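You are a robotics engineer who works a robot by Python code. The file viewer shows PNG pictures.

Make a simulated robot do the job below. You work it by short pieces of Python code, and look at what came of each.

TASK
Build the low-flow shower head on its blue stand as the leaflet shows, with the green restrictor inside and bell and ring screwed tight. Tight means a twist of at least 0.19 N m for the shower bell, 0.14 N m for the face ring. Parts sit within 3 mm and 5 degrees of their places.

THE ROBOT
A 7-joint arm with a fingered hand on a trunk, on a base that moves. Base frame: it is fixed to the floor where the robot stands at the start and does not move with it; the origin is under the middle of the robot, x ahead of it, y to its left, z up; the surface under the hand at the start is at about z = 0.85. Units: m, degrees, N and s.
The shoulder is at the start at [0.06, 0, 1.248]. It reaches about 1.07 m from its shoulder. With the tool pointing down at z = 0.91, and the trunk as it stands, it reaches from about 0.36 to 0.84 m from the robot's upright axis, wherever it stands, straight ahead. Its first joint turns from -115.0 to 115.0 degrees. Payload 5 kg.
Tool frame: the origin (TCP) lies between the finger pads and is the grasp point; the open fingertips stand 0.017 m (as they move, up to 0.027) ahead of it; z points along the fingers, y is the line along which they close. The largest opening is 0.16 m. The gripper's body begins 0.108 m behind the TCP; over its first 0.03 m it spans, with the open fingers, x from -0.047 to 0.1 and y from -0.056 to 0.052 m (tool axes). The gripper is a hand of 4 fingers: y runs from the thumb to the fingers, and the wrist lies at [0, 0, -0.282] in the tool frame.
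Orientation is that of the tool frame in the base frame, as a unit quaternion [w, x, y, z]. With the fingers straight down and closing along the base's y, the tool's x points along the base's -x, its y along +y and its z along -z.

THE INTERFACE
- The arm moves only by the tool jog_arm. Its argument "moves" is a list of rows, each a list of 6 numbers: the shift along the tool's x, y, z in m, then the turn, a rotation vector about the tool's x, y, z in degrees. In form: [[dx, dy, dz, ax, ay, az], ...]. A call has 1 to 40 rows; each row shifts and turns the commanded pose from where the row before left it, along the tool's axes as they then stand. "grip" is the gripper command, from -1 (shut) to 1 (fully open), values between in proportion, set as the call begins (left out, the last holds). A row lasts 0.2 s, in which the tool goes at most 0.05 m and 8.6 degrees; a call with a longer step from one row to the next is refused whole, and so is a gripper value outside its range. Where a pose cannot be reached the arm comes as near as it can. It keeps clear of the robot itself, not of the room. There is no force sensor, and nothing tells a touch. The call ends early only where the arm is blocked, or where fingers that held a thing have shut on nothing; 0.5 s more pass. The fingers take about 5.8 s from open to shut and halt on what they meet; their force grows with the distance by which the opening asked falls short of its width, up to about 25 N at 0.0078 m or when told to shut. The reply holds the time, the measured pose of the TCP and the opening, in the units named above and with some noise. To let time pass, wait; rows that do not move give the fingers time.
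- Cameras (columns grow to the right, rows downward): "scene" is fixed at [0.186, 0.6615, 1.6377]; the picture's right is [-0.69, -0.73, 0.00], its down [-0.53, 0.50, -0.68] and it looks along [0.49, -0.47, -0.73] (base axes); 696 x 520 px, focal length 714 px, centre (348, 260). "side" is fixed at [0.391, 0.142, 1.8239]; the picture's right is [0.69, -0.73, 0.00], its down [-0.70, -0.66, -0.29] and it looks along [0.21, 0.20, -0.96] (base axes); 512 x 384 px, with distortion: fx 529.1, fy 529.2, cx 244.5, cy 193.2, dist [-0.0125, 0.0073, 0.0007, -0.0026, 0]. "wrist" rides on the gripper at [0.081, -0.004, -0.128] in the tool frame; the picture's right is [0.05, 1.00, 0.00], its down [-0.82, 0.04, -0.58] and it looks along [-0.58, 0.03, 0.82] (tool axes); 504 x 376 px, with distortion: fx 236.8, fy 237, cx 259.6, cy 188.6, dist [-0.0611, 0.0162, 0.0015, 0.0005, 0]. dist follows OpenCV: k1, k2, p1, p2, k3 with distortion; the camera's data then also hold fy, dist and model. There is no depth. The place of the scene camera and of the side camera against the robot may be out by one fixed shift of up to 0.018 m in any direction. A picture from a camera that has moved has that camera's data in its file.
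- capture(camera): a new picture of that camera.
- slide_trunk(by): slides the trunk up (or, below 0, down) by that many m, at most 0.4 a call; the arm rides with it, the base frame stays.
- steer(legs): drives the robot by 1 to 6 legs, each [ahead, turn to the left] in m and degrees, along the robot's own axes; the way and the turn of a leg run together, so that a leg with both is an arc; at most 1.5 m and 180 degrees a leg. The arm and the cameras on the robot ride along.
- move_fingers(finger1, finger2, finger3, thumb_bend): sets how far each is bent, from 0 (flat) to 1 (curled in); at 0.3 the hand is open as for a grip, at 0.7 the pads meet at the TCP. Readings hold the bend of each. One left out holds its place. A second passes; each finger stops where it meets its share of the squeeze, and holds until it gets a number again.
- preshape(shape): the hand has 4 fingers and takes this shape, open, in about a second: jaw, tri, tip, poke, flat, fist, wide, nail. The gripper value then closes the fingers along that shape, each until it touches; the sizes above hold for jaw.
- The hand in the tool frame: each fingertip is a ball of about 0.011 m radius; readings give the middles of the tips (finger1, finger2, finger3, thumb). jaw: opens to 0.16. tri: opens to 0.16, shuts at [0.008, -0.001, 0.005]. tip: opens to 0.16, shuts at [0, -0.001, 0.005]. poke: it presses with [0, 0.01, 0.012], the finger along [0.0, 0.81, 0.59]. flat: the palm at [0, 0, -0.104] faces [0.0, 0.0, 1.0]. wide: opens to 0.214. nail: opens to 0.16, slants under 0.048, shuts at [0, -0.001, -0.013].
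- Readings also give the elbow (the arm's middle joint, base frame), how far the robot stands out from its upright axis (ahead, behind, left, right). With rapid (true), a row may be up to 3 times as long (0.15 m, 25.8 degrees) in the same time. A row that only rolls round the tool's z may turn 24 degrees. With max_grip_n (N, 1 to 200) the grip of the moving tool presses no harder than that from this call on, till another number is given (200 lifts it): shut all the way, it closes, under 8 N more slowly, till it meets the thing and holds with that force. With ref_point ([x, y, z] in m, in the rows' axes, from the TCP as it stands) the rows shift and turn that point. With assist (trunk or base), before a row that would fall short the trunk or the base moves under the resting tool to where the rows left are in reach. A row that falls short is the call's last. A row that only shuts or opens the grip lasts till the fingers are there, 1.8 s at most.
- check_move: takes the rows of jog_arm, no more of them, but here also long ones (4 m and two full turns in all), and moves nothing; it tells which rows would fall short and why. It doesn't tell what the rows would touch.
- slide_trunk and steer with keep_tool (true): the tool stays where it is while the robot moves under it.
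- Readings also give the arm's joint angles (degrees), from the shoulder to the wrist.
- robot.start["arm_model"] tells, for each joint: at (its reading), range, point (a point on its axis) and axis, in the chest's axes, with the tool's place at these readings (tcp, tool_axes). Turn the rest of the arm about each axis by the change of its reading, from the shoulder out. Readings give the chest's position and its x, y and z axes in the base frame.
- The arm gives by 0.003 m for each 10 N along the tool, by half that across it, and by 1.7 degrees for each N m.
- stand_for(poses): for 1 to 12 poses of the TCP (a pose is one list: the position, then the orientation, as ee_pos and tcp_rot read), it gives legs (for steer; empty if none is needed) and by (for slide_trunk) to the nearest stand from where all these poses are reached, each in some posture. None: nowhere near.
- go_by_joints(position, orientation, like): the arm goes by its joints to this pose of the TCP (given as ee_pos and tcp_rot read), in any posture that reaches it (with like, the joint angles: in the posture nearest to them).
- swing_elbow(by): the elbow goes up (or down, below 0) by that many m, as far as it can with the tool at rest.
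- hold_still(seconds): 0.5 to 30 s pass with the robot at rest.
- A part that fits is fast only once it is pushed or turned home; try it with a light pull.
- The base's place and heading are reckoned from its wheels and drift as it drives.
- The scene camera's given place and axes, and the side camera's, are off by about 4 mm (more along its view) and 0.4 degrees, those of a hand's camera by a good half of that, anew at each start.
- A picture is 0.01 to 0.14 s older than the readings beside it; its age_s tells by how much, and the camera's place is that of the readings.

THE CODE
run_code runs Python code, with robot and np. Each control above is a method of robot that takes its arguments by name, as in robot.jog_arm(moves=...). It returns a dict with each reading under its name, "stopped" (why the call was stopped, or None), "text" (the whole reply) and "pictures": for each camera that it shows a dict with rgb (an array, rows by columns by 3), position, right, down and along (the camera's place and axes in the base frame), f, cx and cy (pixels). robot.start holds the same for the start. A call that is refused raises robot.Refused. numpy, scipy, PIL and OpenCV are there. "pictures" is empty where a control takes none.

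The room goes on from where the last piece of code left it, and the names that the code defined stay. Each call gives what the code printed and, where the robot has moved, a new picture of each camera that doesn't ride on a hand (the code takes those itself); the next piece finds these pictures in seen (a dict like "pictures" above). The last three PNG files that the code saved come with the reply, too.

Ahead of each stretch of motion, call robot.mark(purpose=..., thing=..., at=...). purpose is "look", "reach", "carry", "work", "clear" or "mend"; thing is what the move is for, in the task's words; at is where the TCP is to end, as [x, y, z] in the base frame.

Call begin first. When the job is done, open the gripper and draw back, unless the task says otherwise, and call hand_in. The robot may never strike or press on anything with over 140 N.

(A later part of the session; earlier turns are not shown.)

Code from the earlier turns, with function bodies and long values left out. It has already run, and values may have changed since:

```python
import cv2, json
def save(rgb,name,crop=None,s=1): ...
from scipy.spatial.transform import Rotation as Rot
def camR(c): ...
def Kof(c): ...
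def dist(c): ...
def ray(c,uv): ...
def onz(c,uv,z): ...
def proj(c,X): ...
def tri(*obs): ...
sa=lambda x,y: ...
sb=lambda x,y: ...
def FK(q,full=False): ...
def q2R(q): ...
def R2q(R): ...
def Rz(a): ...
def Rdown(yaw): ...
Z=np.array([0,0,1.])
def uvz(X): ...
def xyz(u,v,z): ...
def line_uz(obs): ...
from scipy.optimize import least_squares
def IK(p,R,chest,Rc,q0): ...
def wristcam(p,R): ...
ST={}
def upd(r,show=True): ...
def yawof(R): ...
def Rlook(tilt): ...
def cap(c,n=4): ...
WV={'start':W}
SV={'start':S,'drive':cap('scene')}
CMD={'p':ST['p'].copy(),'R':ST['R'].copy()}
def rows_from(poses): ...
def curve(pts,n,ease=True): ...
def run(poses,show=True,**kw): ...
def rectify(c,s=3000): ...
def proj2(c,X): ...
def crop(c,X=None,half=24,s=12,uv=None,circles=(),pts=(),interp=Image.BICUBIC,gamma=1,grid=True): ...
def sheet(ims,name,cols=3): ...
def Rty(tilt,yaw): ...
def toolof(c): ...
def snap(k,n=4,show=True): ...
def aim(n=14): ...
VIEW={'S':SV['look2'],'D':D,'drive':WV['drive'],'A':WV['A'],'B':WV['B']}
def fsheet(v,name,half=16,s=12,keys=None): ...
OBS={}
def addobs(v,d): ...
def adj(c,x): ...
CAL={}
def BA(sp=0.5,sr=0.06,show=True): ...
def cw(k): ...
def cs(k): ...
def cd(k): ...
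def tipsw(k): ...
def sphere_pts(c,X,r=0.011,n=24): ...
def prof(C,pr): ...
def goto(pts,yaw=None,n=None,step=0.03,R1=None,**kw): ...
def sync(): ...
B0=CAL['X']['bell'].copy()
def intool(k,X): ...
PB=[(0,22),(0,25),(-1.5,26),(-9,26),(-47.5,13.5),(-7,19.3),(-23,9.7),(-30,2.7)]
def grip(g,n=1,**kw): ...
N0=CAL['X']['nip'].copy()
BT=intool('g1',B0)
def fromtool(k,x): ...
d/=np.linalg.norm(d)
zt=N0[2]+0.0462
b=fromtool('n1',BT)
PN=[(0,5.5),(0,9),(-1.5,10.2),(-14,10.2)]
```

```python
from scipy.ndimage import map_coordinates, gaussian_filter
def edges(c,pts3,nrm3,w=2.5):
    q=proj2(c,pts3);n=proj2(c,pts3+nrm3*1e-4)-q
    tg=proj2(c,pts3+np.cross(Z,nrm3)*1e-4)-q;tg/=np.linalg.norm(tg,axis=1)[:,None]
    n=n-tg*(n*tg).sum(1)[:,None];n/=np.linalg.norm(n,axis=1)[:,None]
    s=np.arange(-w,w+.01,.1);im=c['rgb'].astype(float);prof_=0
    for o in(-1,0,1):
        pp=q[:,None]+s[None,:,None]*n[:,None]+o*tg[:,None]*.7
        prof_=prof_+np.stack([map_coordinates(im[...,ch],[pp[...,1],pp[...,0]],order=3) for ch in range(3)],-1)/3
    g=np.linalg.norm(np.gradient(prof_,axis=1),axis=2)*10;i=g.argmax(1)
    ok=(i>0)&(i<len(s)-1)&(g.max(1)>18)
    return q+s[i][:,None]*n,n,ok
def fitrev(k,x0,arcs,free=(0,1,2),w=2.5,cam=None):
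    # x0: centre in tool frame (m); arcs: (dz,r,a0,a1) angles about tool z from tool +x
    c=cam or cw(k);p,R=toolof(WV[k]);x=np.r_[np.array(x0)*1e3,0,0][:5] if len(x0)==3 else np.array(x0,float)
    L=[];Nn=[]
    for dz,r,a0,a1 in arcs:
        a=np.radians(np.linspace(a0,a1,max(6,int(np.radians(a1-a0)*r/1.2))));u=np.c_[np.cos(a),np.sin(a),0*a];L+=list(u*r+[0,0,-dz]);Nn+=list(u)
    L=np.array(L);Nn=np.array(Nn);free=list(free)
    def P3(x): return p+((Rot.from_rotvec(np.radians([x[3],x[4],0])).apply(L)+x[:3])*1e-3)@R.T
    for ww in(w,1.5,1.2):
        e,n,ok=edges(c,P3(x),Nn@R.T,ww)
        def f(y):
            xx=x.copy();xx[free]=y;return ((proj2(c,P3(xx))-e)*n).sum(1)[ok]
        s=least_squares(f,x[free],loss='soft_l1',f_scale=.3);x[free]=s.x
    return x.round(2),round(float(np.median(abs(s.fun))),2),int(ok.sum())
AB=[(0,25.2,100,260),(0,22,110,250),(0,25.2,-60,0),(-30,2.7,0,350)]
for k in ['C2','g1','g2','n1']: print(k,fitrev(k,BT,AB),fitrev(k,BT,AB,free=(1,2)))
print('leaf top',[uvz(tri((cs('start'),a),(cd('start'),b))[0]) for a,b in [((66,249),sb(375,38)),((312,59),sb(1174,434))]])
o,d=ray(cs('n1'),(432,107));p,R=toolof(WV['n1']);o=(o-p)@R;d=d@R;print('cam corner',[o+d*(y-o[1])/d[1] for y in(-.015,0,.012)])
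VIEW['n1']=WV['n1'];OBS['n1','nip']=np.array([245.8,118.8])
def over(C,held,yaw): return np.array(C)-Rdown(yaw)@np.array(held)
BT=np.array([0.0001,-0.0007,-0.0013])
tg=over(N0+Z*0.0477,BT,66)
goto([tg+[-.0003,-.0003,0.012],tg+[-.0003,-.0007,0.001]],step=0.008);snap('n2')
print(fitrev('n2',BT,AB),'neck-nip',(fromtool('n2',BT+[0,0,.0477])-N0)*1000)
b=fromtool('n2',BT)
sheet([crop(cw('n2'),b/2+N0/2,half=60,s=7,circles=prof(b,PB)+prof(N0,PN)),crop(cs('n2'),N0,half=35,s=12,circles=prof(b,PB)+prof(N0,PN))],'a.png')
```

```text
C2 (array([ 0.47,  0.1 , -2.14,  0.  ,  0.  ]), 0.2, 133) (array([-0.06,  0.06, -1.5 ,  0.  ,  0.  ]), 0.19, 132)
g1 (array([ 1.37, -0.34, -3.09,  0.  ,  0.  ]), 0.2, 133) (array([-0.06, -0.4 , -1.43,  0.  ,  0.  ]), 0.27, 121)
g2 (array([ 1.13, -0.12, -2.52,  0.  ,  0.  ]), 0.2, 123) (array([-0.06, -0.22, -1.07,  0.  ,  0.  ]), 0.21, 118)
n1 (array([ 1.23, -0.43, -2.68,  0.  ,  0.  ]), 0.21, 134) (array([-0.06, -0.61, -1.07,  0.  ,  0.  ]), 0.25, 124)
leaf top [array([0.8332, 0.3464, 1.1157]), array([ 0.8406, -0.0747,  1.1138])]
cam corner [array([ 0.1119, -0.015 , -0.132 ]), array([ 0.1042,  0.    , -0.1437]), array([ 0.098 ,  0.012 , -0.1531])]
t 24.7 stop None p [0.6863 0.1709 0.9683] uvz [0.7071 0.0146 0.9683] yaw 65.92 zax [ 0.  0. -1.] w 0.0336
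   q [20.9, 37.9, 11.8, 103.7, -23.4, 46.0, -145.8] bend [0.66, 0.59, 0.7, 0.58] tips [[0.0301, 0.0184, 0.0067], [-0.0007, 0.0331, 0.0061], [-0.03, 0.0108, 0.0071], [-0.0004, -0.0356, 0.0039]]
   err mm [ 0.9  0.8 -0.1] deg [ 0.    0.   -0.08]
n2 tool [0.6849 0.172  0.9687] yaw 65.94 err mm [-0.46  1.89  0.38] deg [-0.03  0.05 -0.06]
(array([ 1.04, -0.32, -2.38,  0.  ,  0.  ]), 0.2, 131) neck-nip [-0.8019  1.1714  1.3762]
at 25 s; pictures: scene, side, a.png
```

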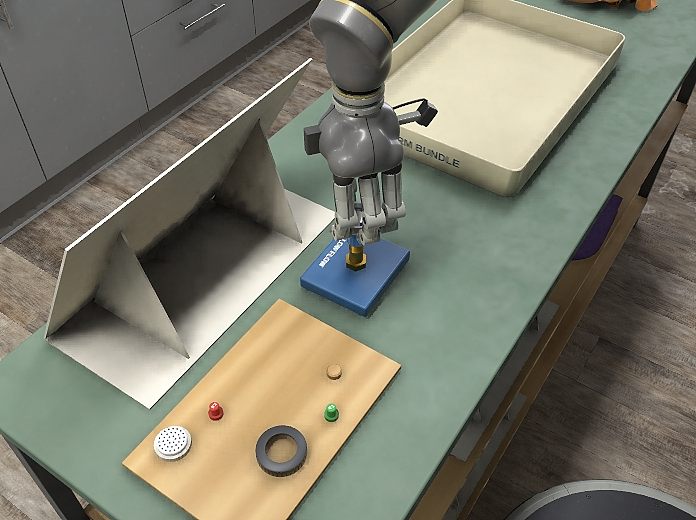

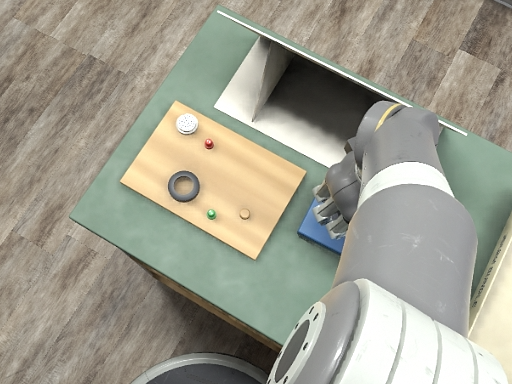

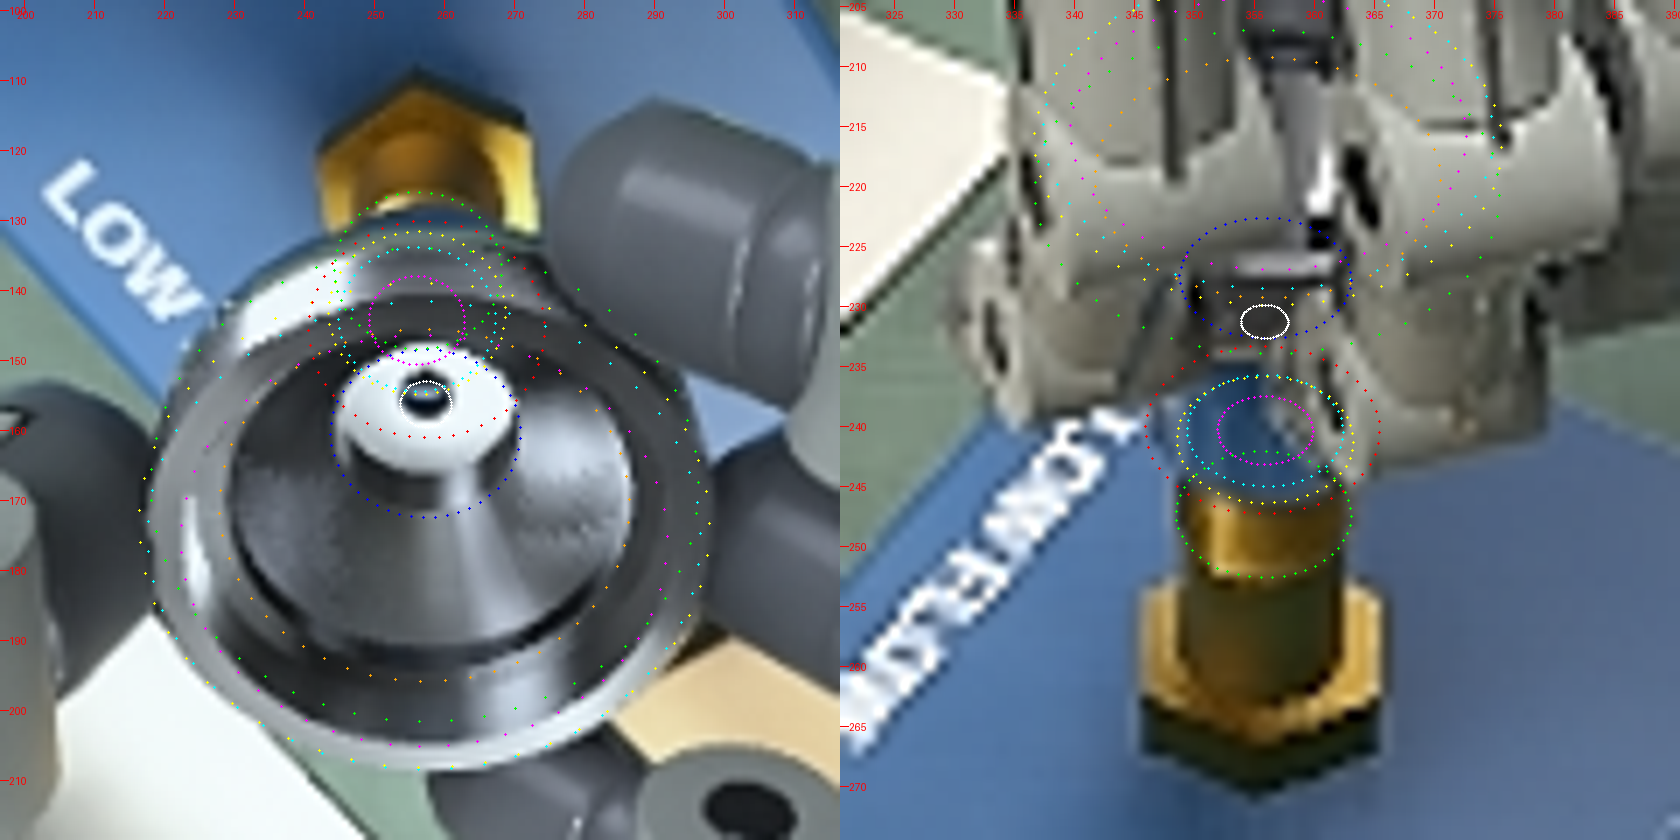

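```python
def bellstate(k):
    x,m,n=fitrev(k,BT,AB,free=(1,2));x3=fitrev(k,BT,AB)[0]
    print(k,'aimz %.4f'%CMD['p'][2],'measz %.4f'%((ST['pc'][2]+ST['p'][2])/2),'bell in hand',x[:3],x3[:3],m,n,'yaw lag %.2f %.2f'%((yawof(ST['Rc'])-yawof(CMD['R'])+180)%360-180,(yawof(ST['R'])-yawof(CMD['R'])+180)%360-180));return x
def showbell(k,name='a.png',ov=False):
    b=fromtool(k,BT);cc=prof(b,PB)+prof(N0,PN) if ov else ()
    sheet([crop(cw(k),uv=(258,160),half=70,s=6,circles=cc),crop(cs(k),N0,half=35,s=12,circles=cc)],name)
z0=bellstate('n2')[2]
for i,dz in enumerate([.005,.002,.002]):
    goto(CMD['p']+[0,-.0003*(i==0),-dz],n=2 if i==0 else 1,show=False);k='n%d'%(3+i);snap(k)
    x=bellstate(k)
    if x[2]<z0-.3 or ST['r']['stopped']: break
upd(ST['r']);showbell(k)
```

```text
n2 aimz 0.9684 measz 0.9685 bell in hand [ 0.1  -0.51 -1.21] [ 1.04 -0.32 -2.38] 0.19 120 yaw lag -0.06 -0.08
n3 tool [0.6859 0.1714 0.9647] yaw 65.91 err mm [0.54 1.59 1.34] deg [-0.02 -0.07 -0.09]
n3 aimz 0.9634 measz 0.9642 bell in hand [ 0.1  -0.42 -1.18] [ 1.02 -0.3  -2.29] 0.14 120 yaw lag -0.09 -0.08
n4 tool [0.6861 0.1716 0.9632] yaw 65.96 err mm [0.76 1.78 1.86] deg [ 0.01 -0.02 -0.04]
n4 aimz 0.9614 measz 0.9633 bell in hand [ 0.1  -0.31 -1.38] [ 1.51 -0.19 -3.11] 0.21 124 yaw lag -0.04 -0.08
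n5 tool [0.6856 0.1715 0.9598] yaw 65.95 err mm [0.26 1.73 0.43] deg [-0.01 -0.01 -0.05]
n5 aimz 0.9594 measz 0.9599 bell in hand [ 0.1  -0.25 -1.27] [ 1.26 -0.11 -2.7 ] 0.2 125 yaw lag -0.05 -0.08
t 26.7 stop None p [0.6858 0.1716 0.96  ] uvz [0.7068 0.0154 0.96  ] yaw 65.92 zax [ 0.  0. -1.] w 0.0336
   q [20.9, 38.9, 11.7, 103.7, -23.4, 44.9, -145.4] bend [0.66, 0.59, 0.7, 0.58] tips [[0.0301, 0.0184, 0.0067], [-0.0004, 0.034, 0.006], [-0.03, 0.0108, 0.0071], [-0.0004, -0.0356, 0.0039]]
at 27 s; pictures: scene, side, a.png
```

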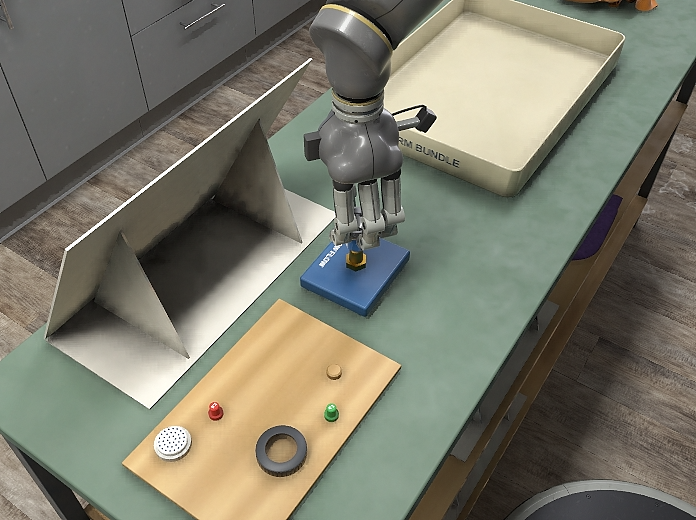

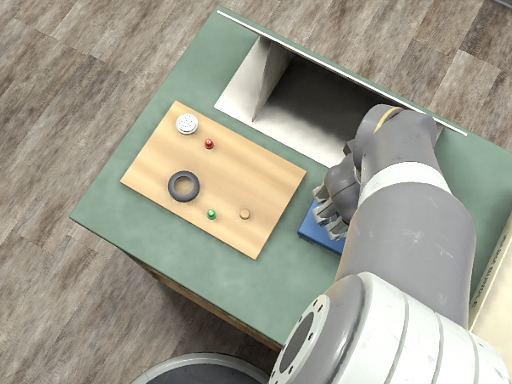

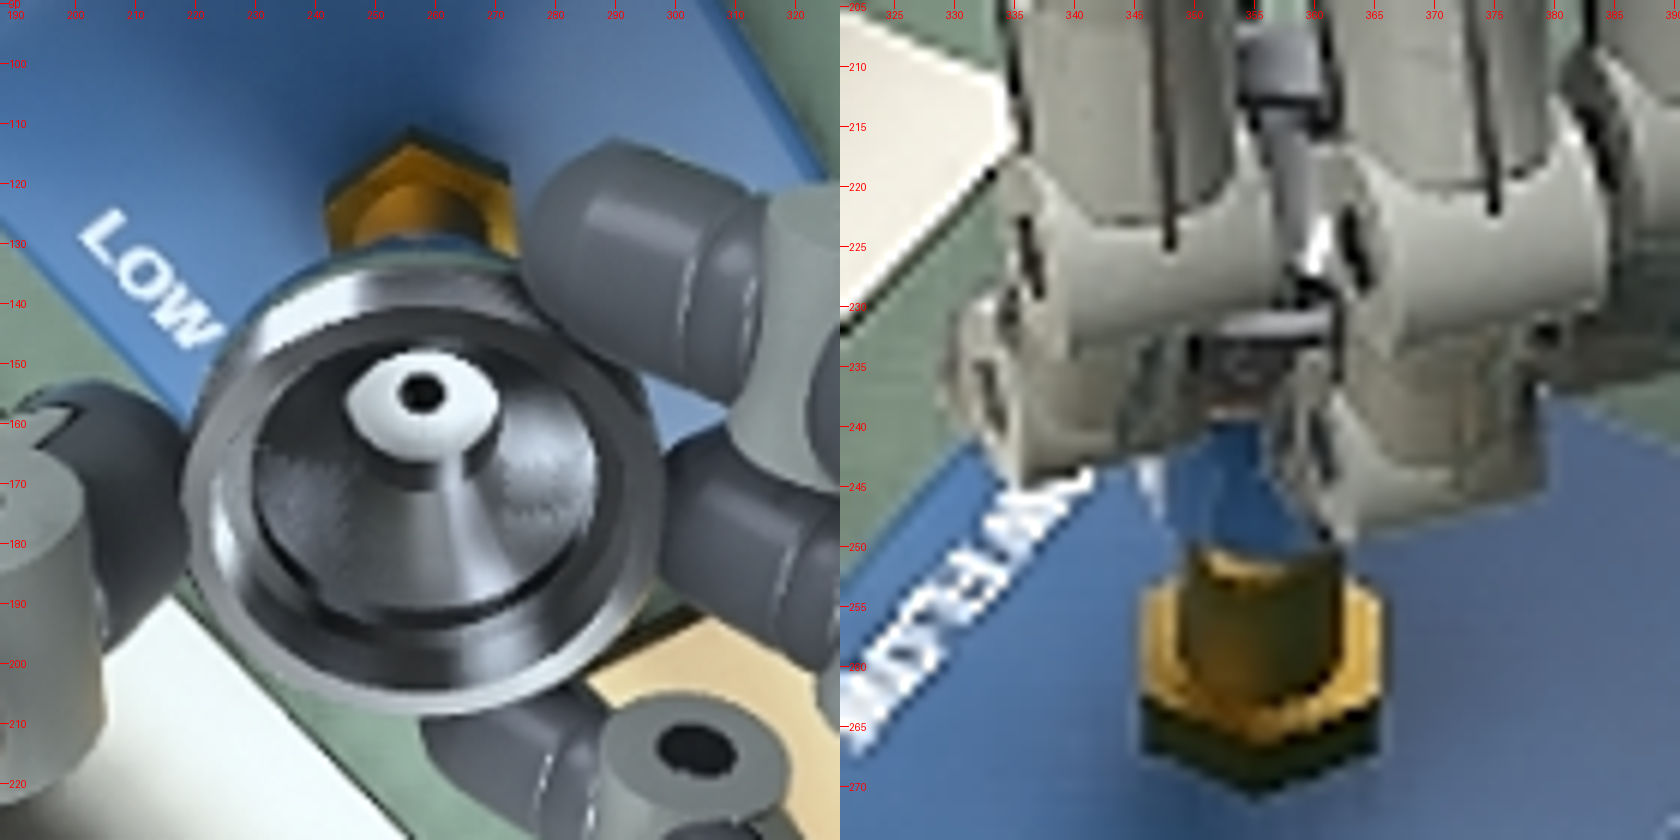

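```python
def shift(a,b,box):
    x0,y0,x1,y1=box
    g=lambda c:gaussian_filter(c['rgb'].astype('float32').mean(2),.8)
    A,B=g(a),g(b);M=np.array([[1,0,x0],[0,1,y0]],'float32')
    cc,M=cv2.findTransformECC(A[y0:y1,x0:x1],B,M,cv2.MOTION_TRANSLATION,(3,100,1e-6),None,1)
    return M[:,2]-[x0,y0],cc
def handdz(k0,k1):
    X=fromtool(k0,[0,0,-0.17]);c=cs(k0);uv=proj2(c,X)[0];u,v=uv.astype(int)
    s,cc=shift(SV[k0],SV[k1],(u-18,v-22,u+18,v+30));per=(proj2(c,X+Z*.001)[0]-uv)[1]
    return round(float(s[1]/per),2),round(float(s[0]),2),round(cc,3)
for a,b in [('n2','n3'),('n3','n4'),('n4','n5')]: print(handdz(a,b))
prev='n5'
for i in range(3):
    goto(CMD['p']+[0,0,-.002],n=1,show=False);k='n%d'%(6+i);snap(k)
    x=bellstate(k);h=handdz(prev,k);print(h);prev=k
    if x[2]<z0-.35 or ST['r']['stopped'] or h[0]>-1.4: break
upd(ST['r']);showbell(k)
```

```text
(-4.53, 0.57, 0.982)
(-1.07, -0.3, 0.985)
(-3.79, -0.6, 0.973)
n6 tool [0.6859 0.1715 0.9594] yaw 65.93 err mm [0.54 1.76 2.04] deg [ 0.01  0.01 -0.07]
n6 aimz 0.9574 measz 0.9595 bell in hand [ 0.1  -0.13 -1.45] [ 1.32  0.   -2.94] 0.2 125 yaw lag -0.07 -0.08
(-0.11, -0.16, 0.995)
t 27.0 stop None p [0.686  0.1715 0.9595] uvz [0.7069 0.0153 0.9595] yaw 65.92 zax [-0.0028  0.0006 -1.    ] w 0.0336
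   q [20.9, 39.0, 11.7, 103.5, -23.4, 44.9, -145.4] bend [0.66, 0.59, 0.7, 0.58] tips [[0.0301, 0.0184, 0.0067], [-0.0004, 0.034, 0.006], [-0.03, 0.0108, 0.0071], [-0.0004, -0.0356, 0.0039]]
at 27 s; pictures: scene, side, a.png
```

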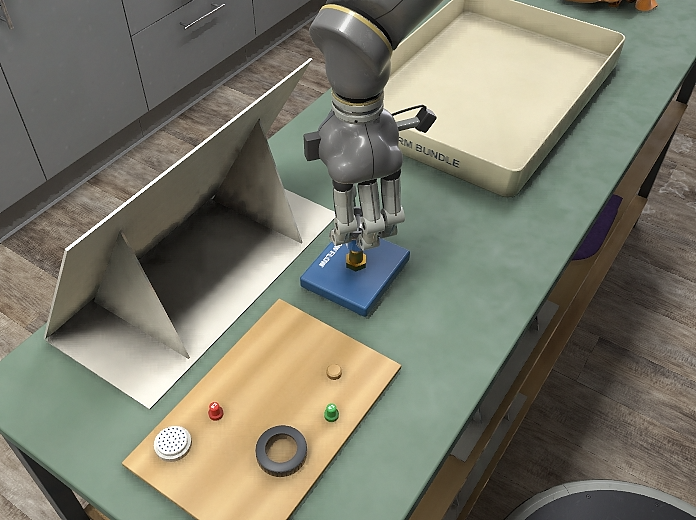

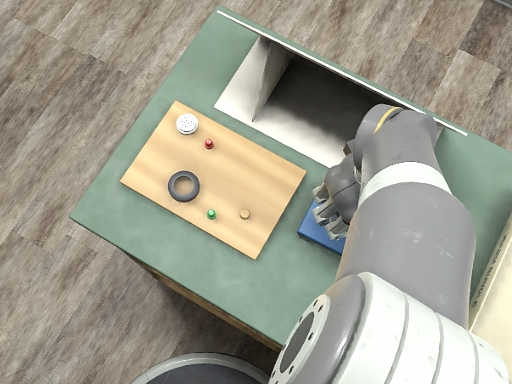

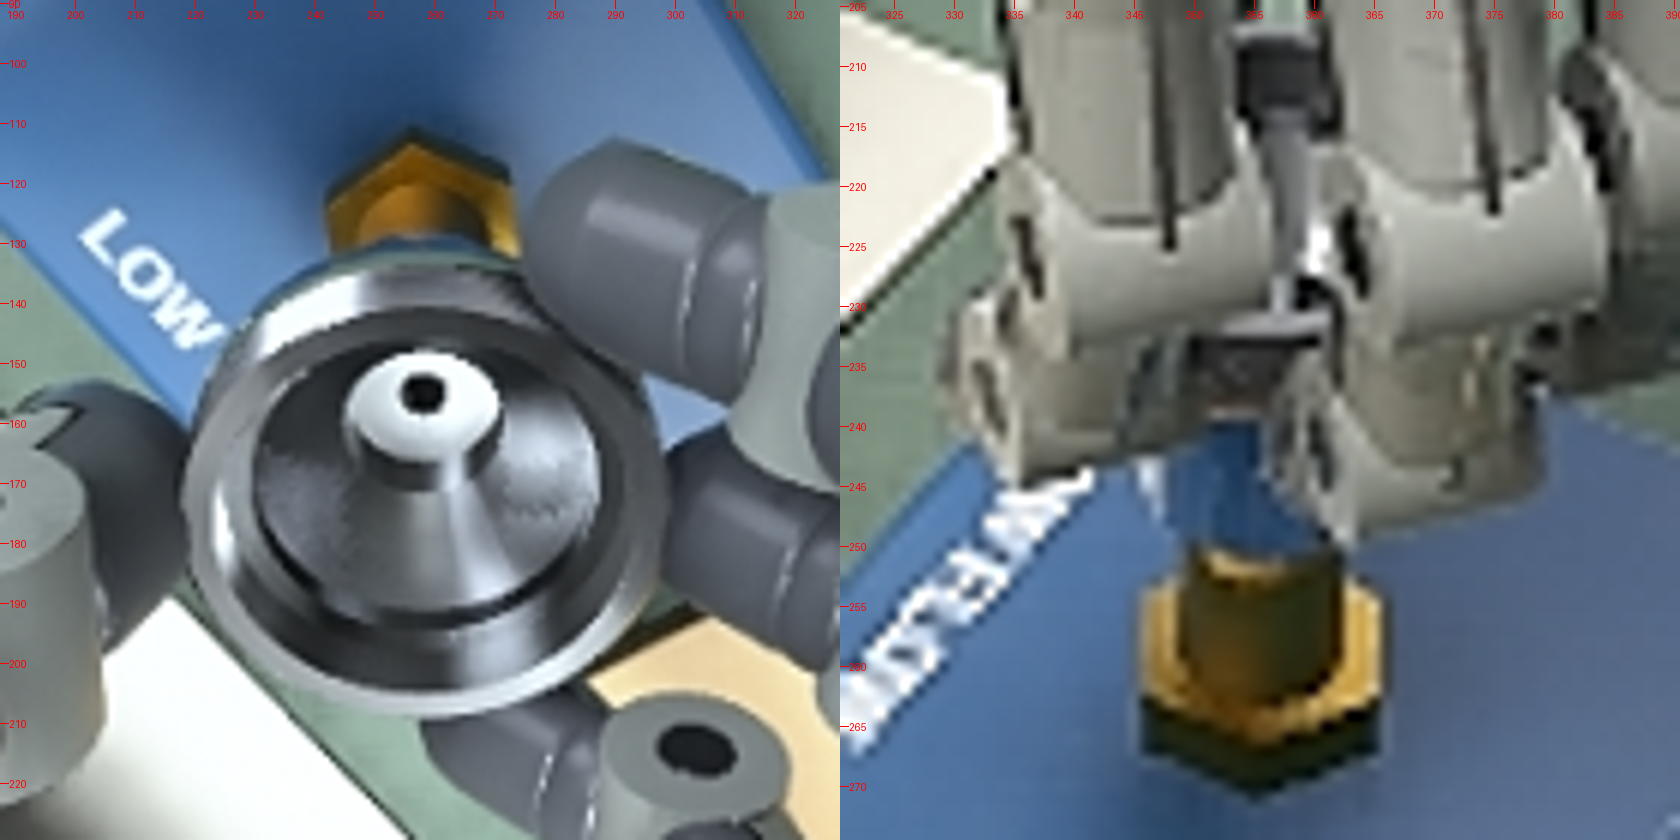

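```python
AX=np.array([0.6862,0.1709])
def turn(deg,dz,per=12,xy=None,**kw):
    n=int(np.ceil(abs(deg)/per));y0=CMD['yaw'];p0=CMD['p'].copy();xy=AX if xy is None else np.array(xy)
    poses=[]
    for i in range(1,n+1):
        a=min(1,i/min(n,4));poses.append((np.r_[p0[:2]+(xy-p0[:2])*a,p0[2]+dz*i/n],Rdown(y0-deg*i/n)))
    r=run(poses,**kw);CMD['yaw']=y0-deg;return r
robot.mark(purpose='work',thing='shower bell',at=[AX[0],AX[1],0.955])
try: turn(96,-.0008)
except robot.Refused as e: print(e);turn(96,-.0008,per=8)
snap('t1');bellstate('t1');showbell('t1')
```

```text
t 29.0 stop None p [0.6874 0.1704 0.9585] uvz [0.7081 0.0139 0.9585] yaw -30.02 zax [ 0.0077 -0.0021 -1.    ] w 0.0339
   q [2.5, 39.0, -11.6, 103.7, -0.1, 44.2, -67.3] bend [0.67, 0.59, 0.7, 0.58] tips [[0.0305, 0.0162, 0.0055], [0.0004, 0.0327, 0.0065], [-0.0301, 0.0099, 0.0075], [-0.0004, -0.0356, 0.0039]]
   err mm [ 1.2 -0.5  1.9] deg [-0.12 -0.44 -0.02]
t1 tool [0.6874 0.1697 0.9581] yaw -30.03 err mm [ 1.2  -1.24  1.53] deg [-0.1  -0.41 -0.03]
t1 aimz 0.9566 measz 0.9583 bell in hand [ 0.1  -0.43 -2.17] [ 1.07 -0.31 -3.34] 0.2 123 yaw lag -0.03 -0.02
at 29 s; pictures: scene, side, a.png
```

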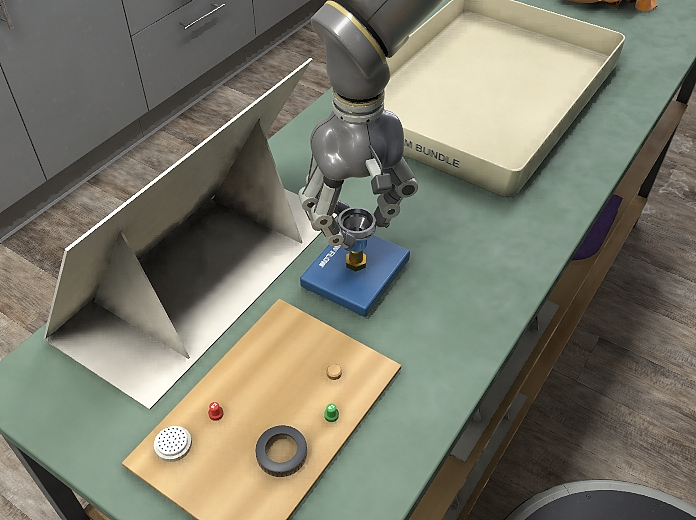

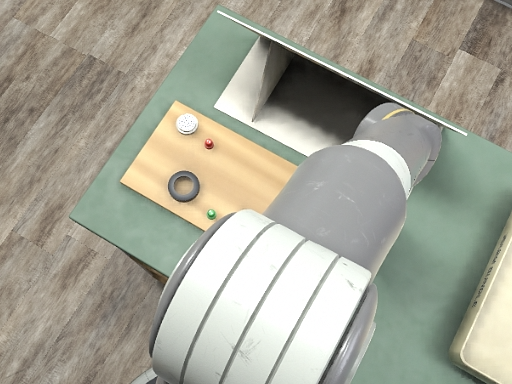

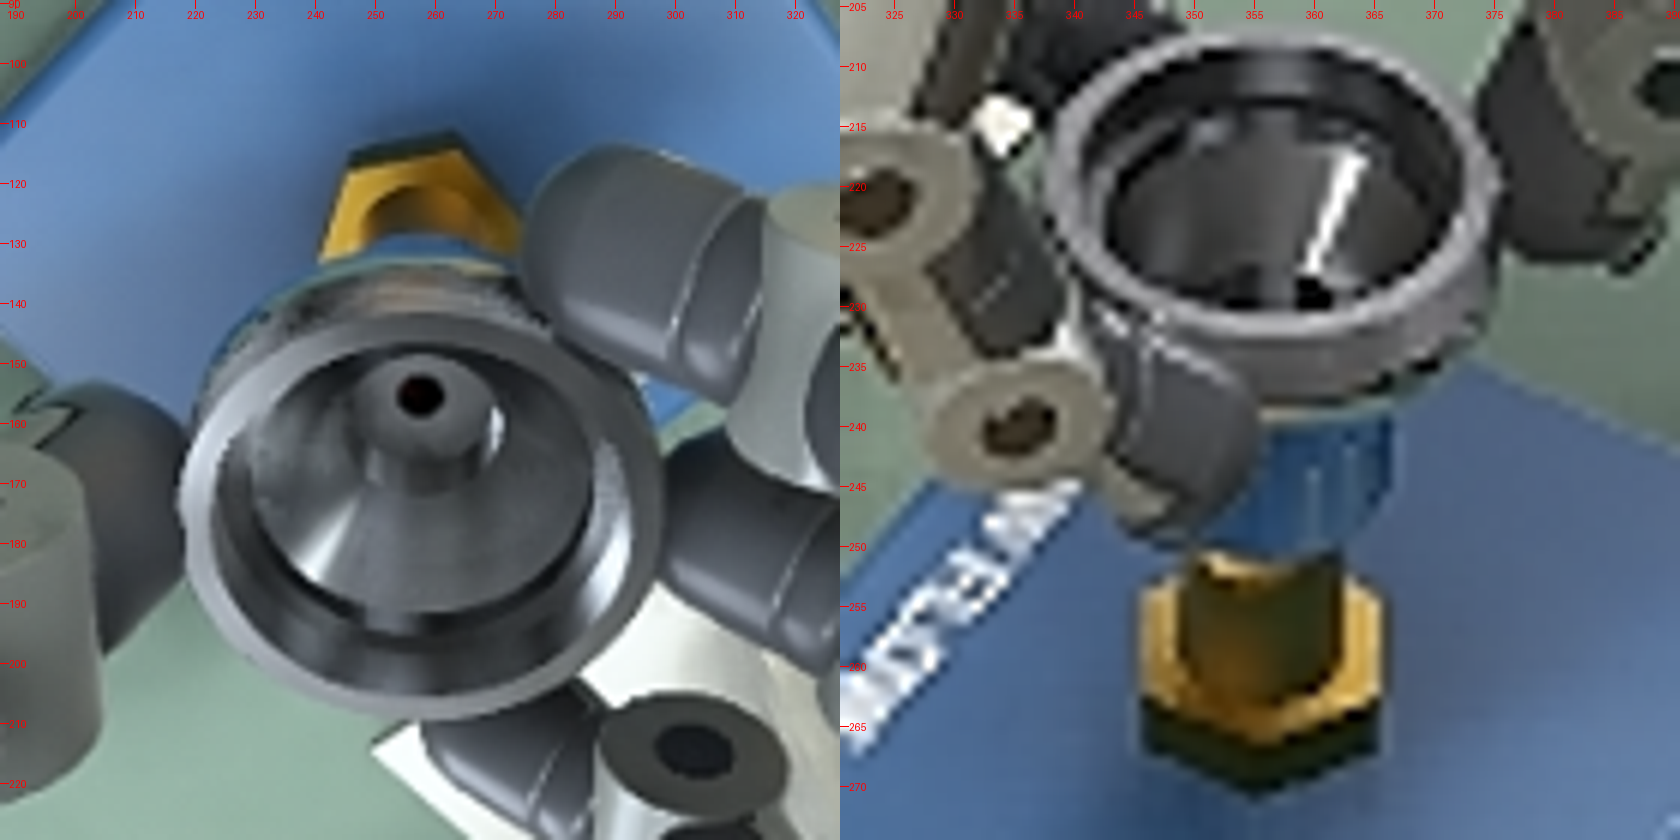

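```python
def fitworld(c,C0,arcs,w=2.0,dirs=None):
    # arcs angles about z, measured from the direction toward the camera
    t=(c['position']-C0)*[1,1,0];t/=np.linalg.norm(t);l=np.cross(Z,t);L=[];Nn=[]
    for dz,r,a0,a1 in arcs:
        a=np.radians(np.linspace(a0,a1,max(6,int(np.radians(a1-a0)*r/1.0))));u=np.outer(np.cos(a),t)+np.outer(np.sin(a),l);L+=list((u*r+Z*dz)*1e-3);Nn+=list(u)
    L=np.array(L);Nn=np.array(Nn);Dm=np.array([l,Z] if dirs is None else dirs);y=np.zeros(len(Dm))
    for ww in(w,1.2,1.0):
        e,n,ok=edges(c,C0+y@Dm*1e-3+L,Nn,ww)
        s=least_squares(lambda y:((proj2(c,C0+y@Dm*1e-3+L)-e)*n).sum(1)[ok],y,loss='soft_l1',f_scale=.3);y=s.x
    return C0+y@Dm*1e-3,round(float(np.median(abs(s.fun))),2),int(ok.sum())
def bellz(k,z=0.960): return fitworld(cs(k),np.r_[AX,z],[(0,22,-50,50),(0,22,110,250)],w=1.2)
print(fitworld(cs('look2'),B0,[(0,22,-50,50),(0,22,110,250)],w=1.2),B0)
print(bellz('t1'))
turn(96,-.0003);snap('t2');bellstate('t2');showbell('t2','b.png')
print(ST['r']['text'])
```

```text
(array([0.6513, 0.3141, 0.907 ]), 0.1, 90) [0.6514 0.3143 0.9068]
(array([0.686 , 0.1707, 0.9619]), 0.1, 91)
t 30.9 stop None p [0.6863 0.1686 0.9566] uvz [0.7066 0.0124 0.9566] yaw -126.25 zax [ 0.0009 -0.0063 -1.    ] w 0.0339
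   q [-16.8, 45.1, -37.1, 103.6, 23.6, 51.6, 7.6] bend [0.67, 0.59, 0.7, 0.58] tips [[0.0305, 0.0162, 0.0055], [-0.0004, 0.0343, 0.0063], [-0.0298, 0.0114, 0.0071], [-0.0004, -0.0356, 0.0039]]
   err mm [ 0.1 -2.3  0.3] deg [-0.36 -0.05 -0.25]
t2 tool [0.6855 0.1683 0.9576] yaw -126.28 err mm [-0.73 -2.63  1.33] deg [-0.31  0.03 -0.28]
t2 aimz 0.9563 measz 0.9571 bell in hand [ 0.1  -0.17 -2.85] [ 0.7  -0.12 -3.58] 0.18 130 yaw lag -0.28 -0.25
t: 30.9
ee_pos: [0.6863, 0.1686, 0.9566]
tcp_rot: [0.003, 0.892, 0.452, -0.001]
width: 0.0339
shape: jaw
bend: [0.67, 0.59, 0.7, 0.58]
fingertips: [[0.0305, 0.0162, 0.0055], [-0.0004, 0.0343, 0.0063], [-0.0298, 0.0114, 0.0071], [-0.0004, -0.0356, 0.0039]]
joint angles: [-16.8, 45.1, -37.1, 103.6, 23.6, 51.6, 7.6]
elbow: [0.3937, 0.2263, 1.4973]
joints allow a turn about the tool's z of: [220.0, -240.0]
trunk travel left (down, up): [-0.857, 0.133]
robot x, y, heading: [0.1039, 0.0239, 24.6]
stands out: [0.688, 0.302, 0.345, 0.345]
chest position: [0.1016, 0.0236, 1.2464]
chest axes: [[0.908, 0.419, 0.0004], [-0.419, 0.908, 0.0001], [-0.0003, -0.0002, 1.0]]
at 31 s; pictures: scene, side, b.png
```

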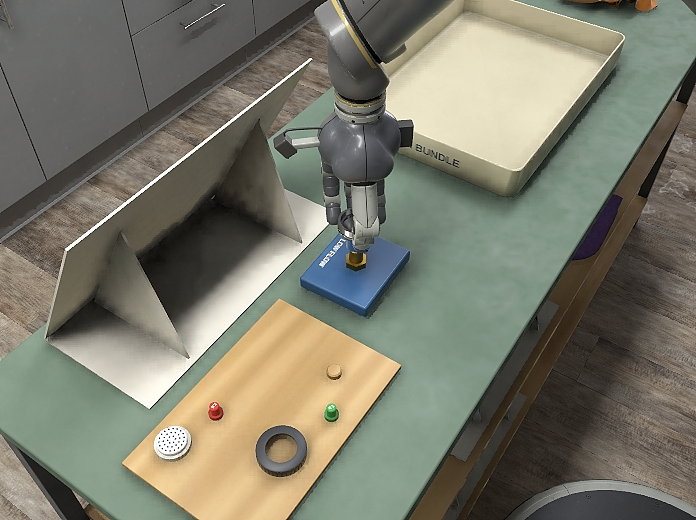

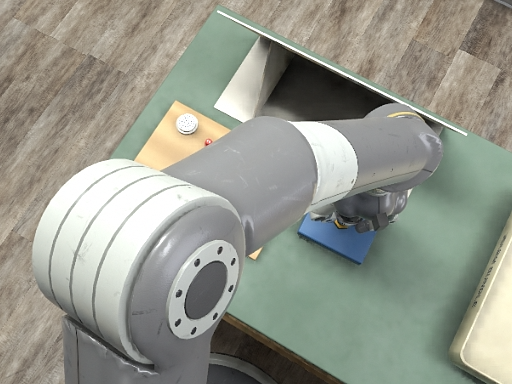

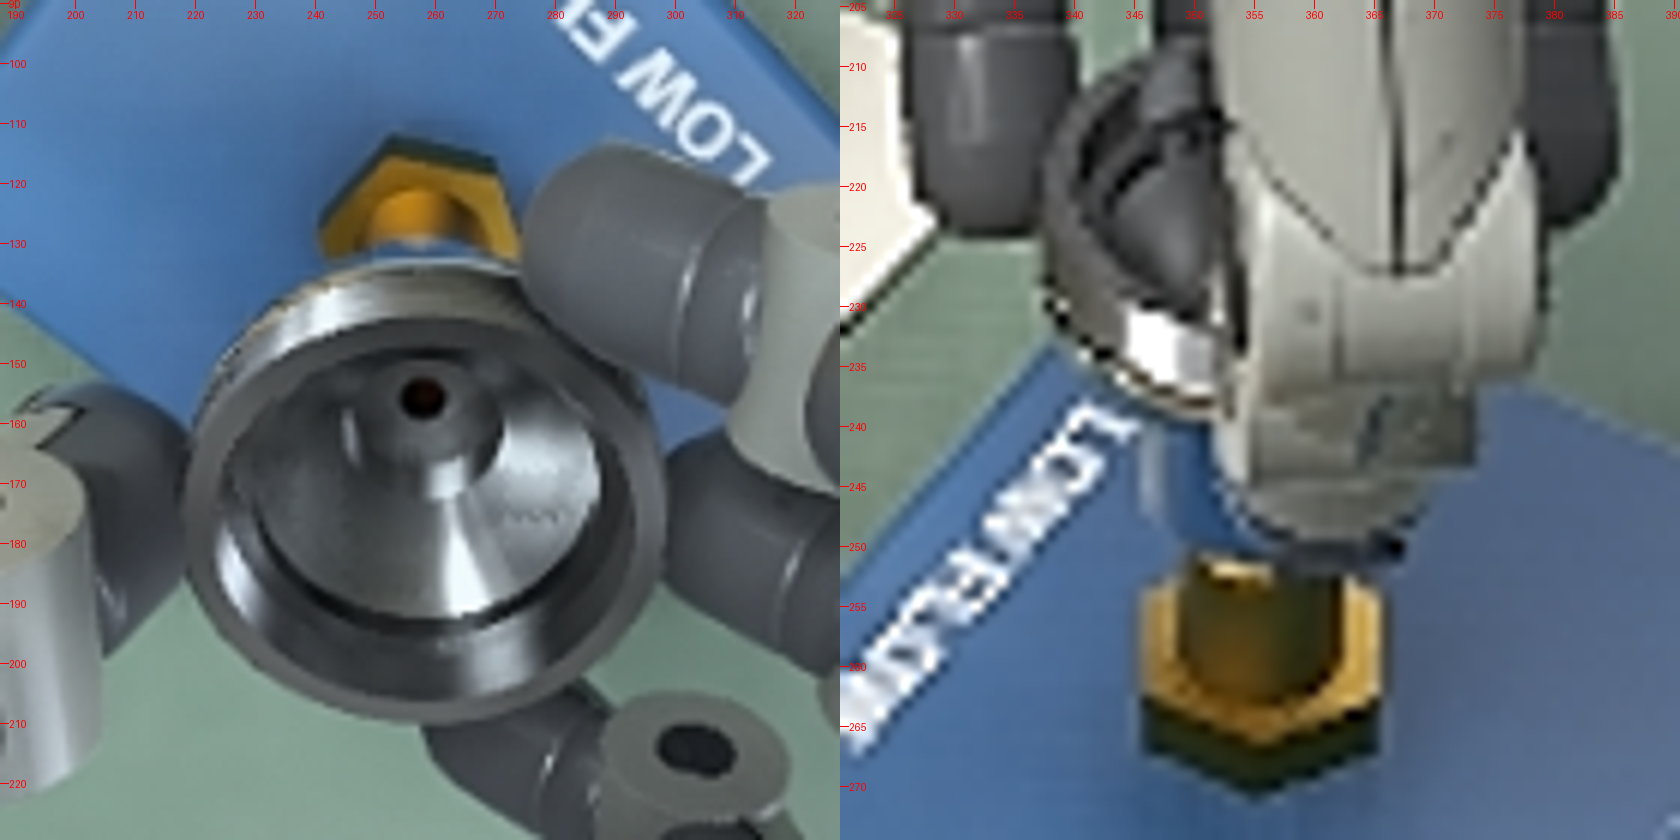

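```python
def standmove(k):
    return [shift(SV['look2'],SV[k],b)[0].round(2) for b in [(294,272,316,296),(354,300,380,322),(398,244,418,268)]]
print(standmove('t1'),standmove('t2'))
print(fitworld(cs('t2'),np.r_[AX,.961],[(0,22,-150,-30)],w=1.2,dirs=[Z]),fitworld(cs('t1'),np.r_[AX,.961],[(0,22,-150,-30)],w=1.2,dirs=[Z]))
turn(96,-.0002,xy=[0.6858,0.1692]);snap('t3');bellstate('t3');showbell('t3','b.png');print(bellz('t3',.961),standmove('t3'))
```

```text
[array([0.3 , 0.05]), array([-0.02, -0.12]), array([-0.09,  0.39])] [array([0.31, 0.1 ]), array([ 0.05, -0.04]), array([-0.08, -0.05])]
(array([0.6862, 0.1709, 0.9613]), 0.29, 43) (array([0.6862, 0.1709, 0.9617]), 0.3, 45)
t 32.8 stop None p [0.6833 0.1707 0.9566] uvz [0.7041 0.0151 0.9566] yaw 137.8 zax [-0.0033 -0.003  -1.    ] w 0.0339
   q [-31.2, 57.5, -59.2, 103.8, 41.5, 66.8, 84.5] bend [0.67, 0.59, 0.7, 0.58] tips [[0.0306, 0.0178, 0.0061], [-0.0004, 0.0343, 0.0063], [-0.0298, 0.0114, 0.0071], [-0.0004, -0.0356, 0.0039]]
   err mm [-2.5  1.5  0.5] deg [-0.17  0.19 -0.2 ]
t3 tool [0.6844 0.1711 0.9567] yaw 137.88 err mm [-1.38  1.91  0.64] deg [-0.06  0.14 -0.12]
t3 aimz 0.9561 measz 0.9567 bell in hand [ 0.1  -0.02 -2.58] [ 1.07  0.11 -3.75] 0.21 121 yaw lag -0.12 -0.20
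(array([0.6859, 0.1706, 0.961 ]), 0.1, 91) [array([ 0.09, -0.04]), array([-0.11, -0.08]), array([-0.01, -0.14])]
at 33 s; pictures: scene, side, b.png
```

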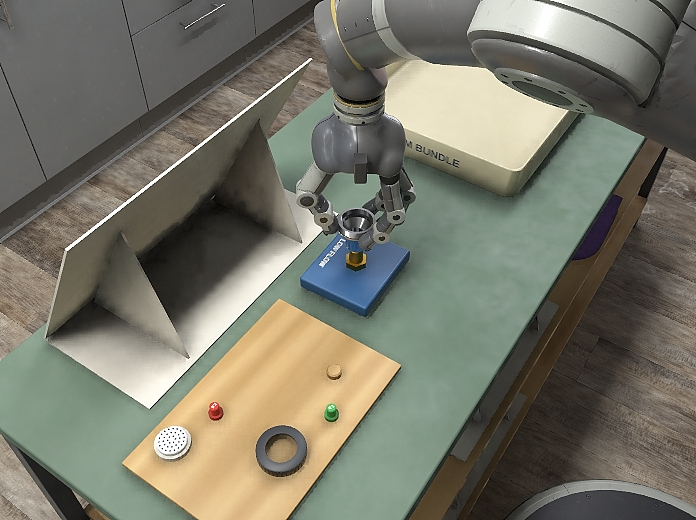

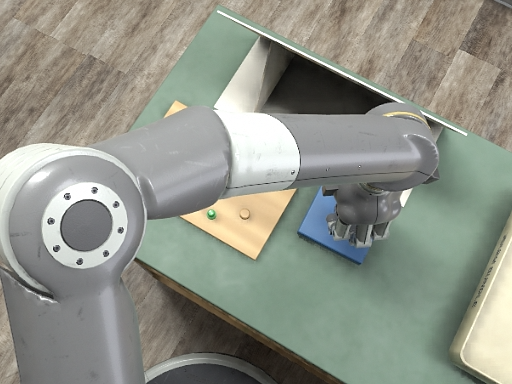

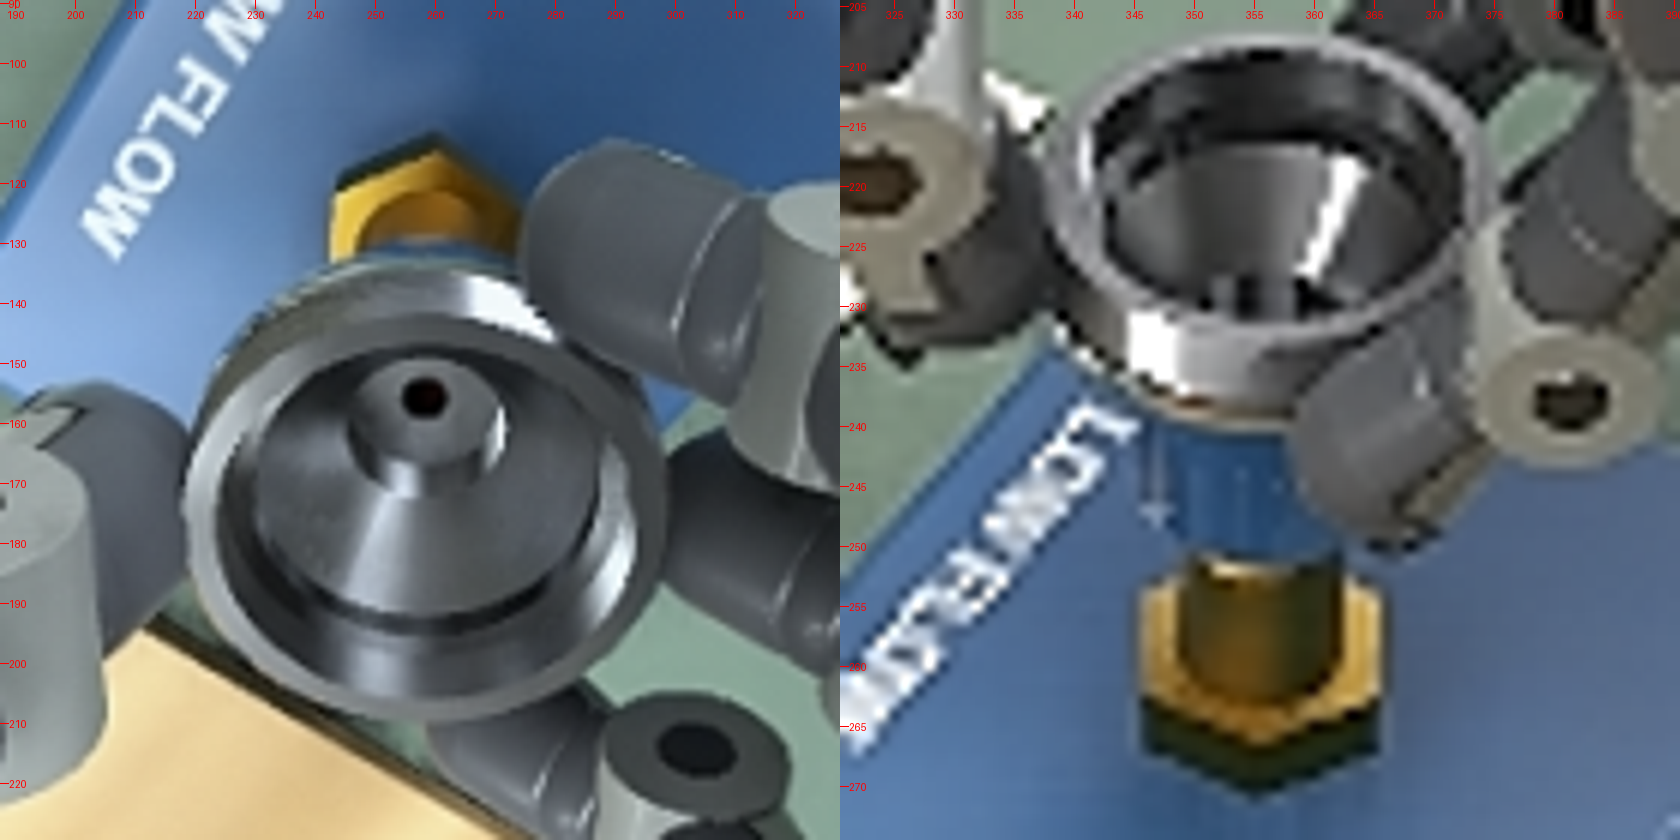

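```python
AX=np.array([0.6859,0.1703])
def turn(deg,dz,per=12,held=(0,0),**kw):
    n=int(np.ceil(abs(deg)/per));y0=CMD['yaw'];p0=CMD['p'].copy();h=np.r_[held,0]*1e-3
    e0=p0[:2]-(AX-(Rdown(y0)@h)[:2]);poses=[]
    for i in range(1,n+1):
        a=min(1,i/min(n,4));R=Rdown(y0-deg*i/n);poses.append((np.r_[AX-(R@h)[:2]+e0*(1-a),p0[2]+dz*i/n],R))
    r=run(poses,**kw);CMD['yaw']=y0-deg;return r
turn(96,0,held=(1.4,-.5));snap('t4');bellstate('t4');showbell('t4','b.png');print(standmove('t4'));print(ST['r']['text'])
```

```text
t 34.8 stop None p [0.6877 0.172  0.9568] uvz [0.7087 0.0154 0.9568] yaw 41.84 zax [ 0.0003 -0.0063 -1.    ] w 0.0336
   q [-38.8, 74.6, -76.4, 103.4, 51.9, 87.3, 166.6] bend [0.67, 0.59, 0.7, 0.58] tips [[0.0306, 0.0178, 0.0061], [-0.0013, 0.0325, 0.0051], [-0.0299, 0.0098, 0.0062], [-0.0004, -0.0356, 0.0039]]
   err mm [1.1 0.4 0.7] deg [-0.36 -0.02 -0.16]
t4 tool [0.6871 0.1718 0.9567] yaw 42.01 err mm [0.48 0.23 0.62] deg [-0.3   0.01  0.01]
t4 aimz 0.9561 measz 0.9567 bell in hand [ 0.1  -0.47 -1.7 ] [ 1.54 -0.38 -3.41] 0.25 124 yaw lag 0.01 -0.16
[array([ 0.08, -0.07]), array([ 0.01, -0.08]), array([-2.99,  4.4 ])]
t: 34.8
ee_pos: [0.6877, 0.172, 0.9568]
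tcp_rot: [-0.001, -0.357, 0.934, -0.003]
width: 0.0336
shape: jaw
bend: [0.67, 0.59, 0.7, 0.58]
fingertips: [[0.0306, 0.0178, 0.0061], [-0.0013, 0.0325, 0.0051], [-0.0299, 0.0098, 0.0062], [-0.0004, -0.0356, 0.0039]]
joint angles: [-38.8, 74.6, -76.4, 103.4, 51.9, 87.3, 166.6]
elbow: [0.3574, 0.3663, 1.3408]
joints allow a turn about the tool's z of: [30.0, -360.0]
trunk travel left (down, up): [-0.857, 0.133]
robot x, y, heading: [0.1039, 0.0239, 24.6]
stands out: [0.657, 0.302, 0.345, 0.345]
chest position: [0.1012, 0.0231, 1.2481]
chest axes: [[0.908, 0.419, 0.0002], [-0.419, 0.908, 0.0002], [-0.0001, -0.0003, 1.0]]
at 35 s; pictures: scene, side, b.png
```

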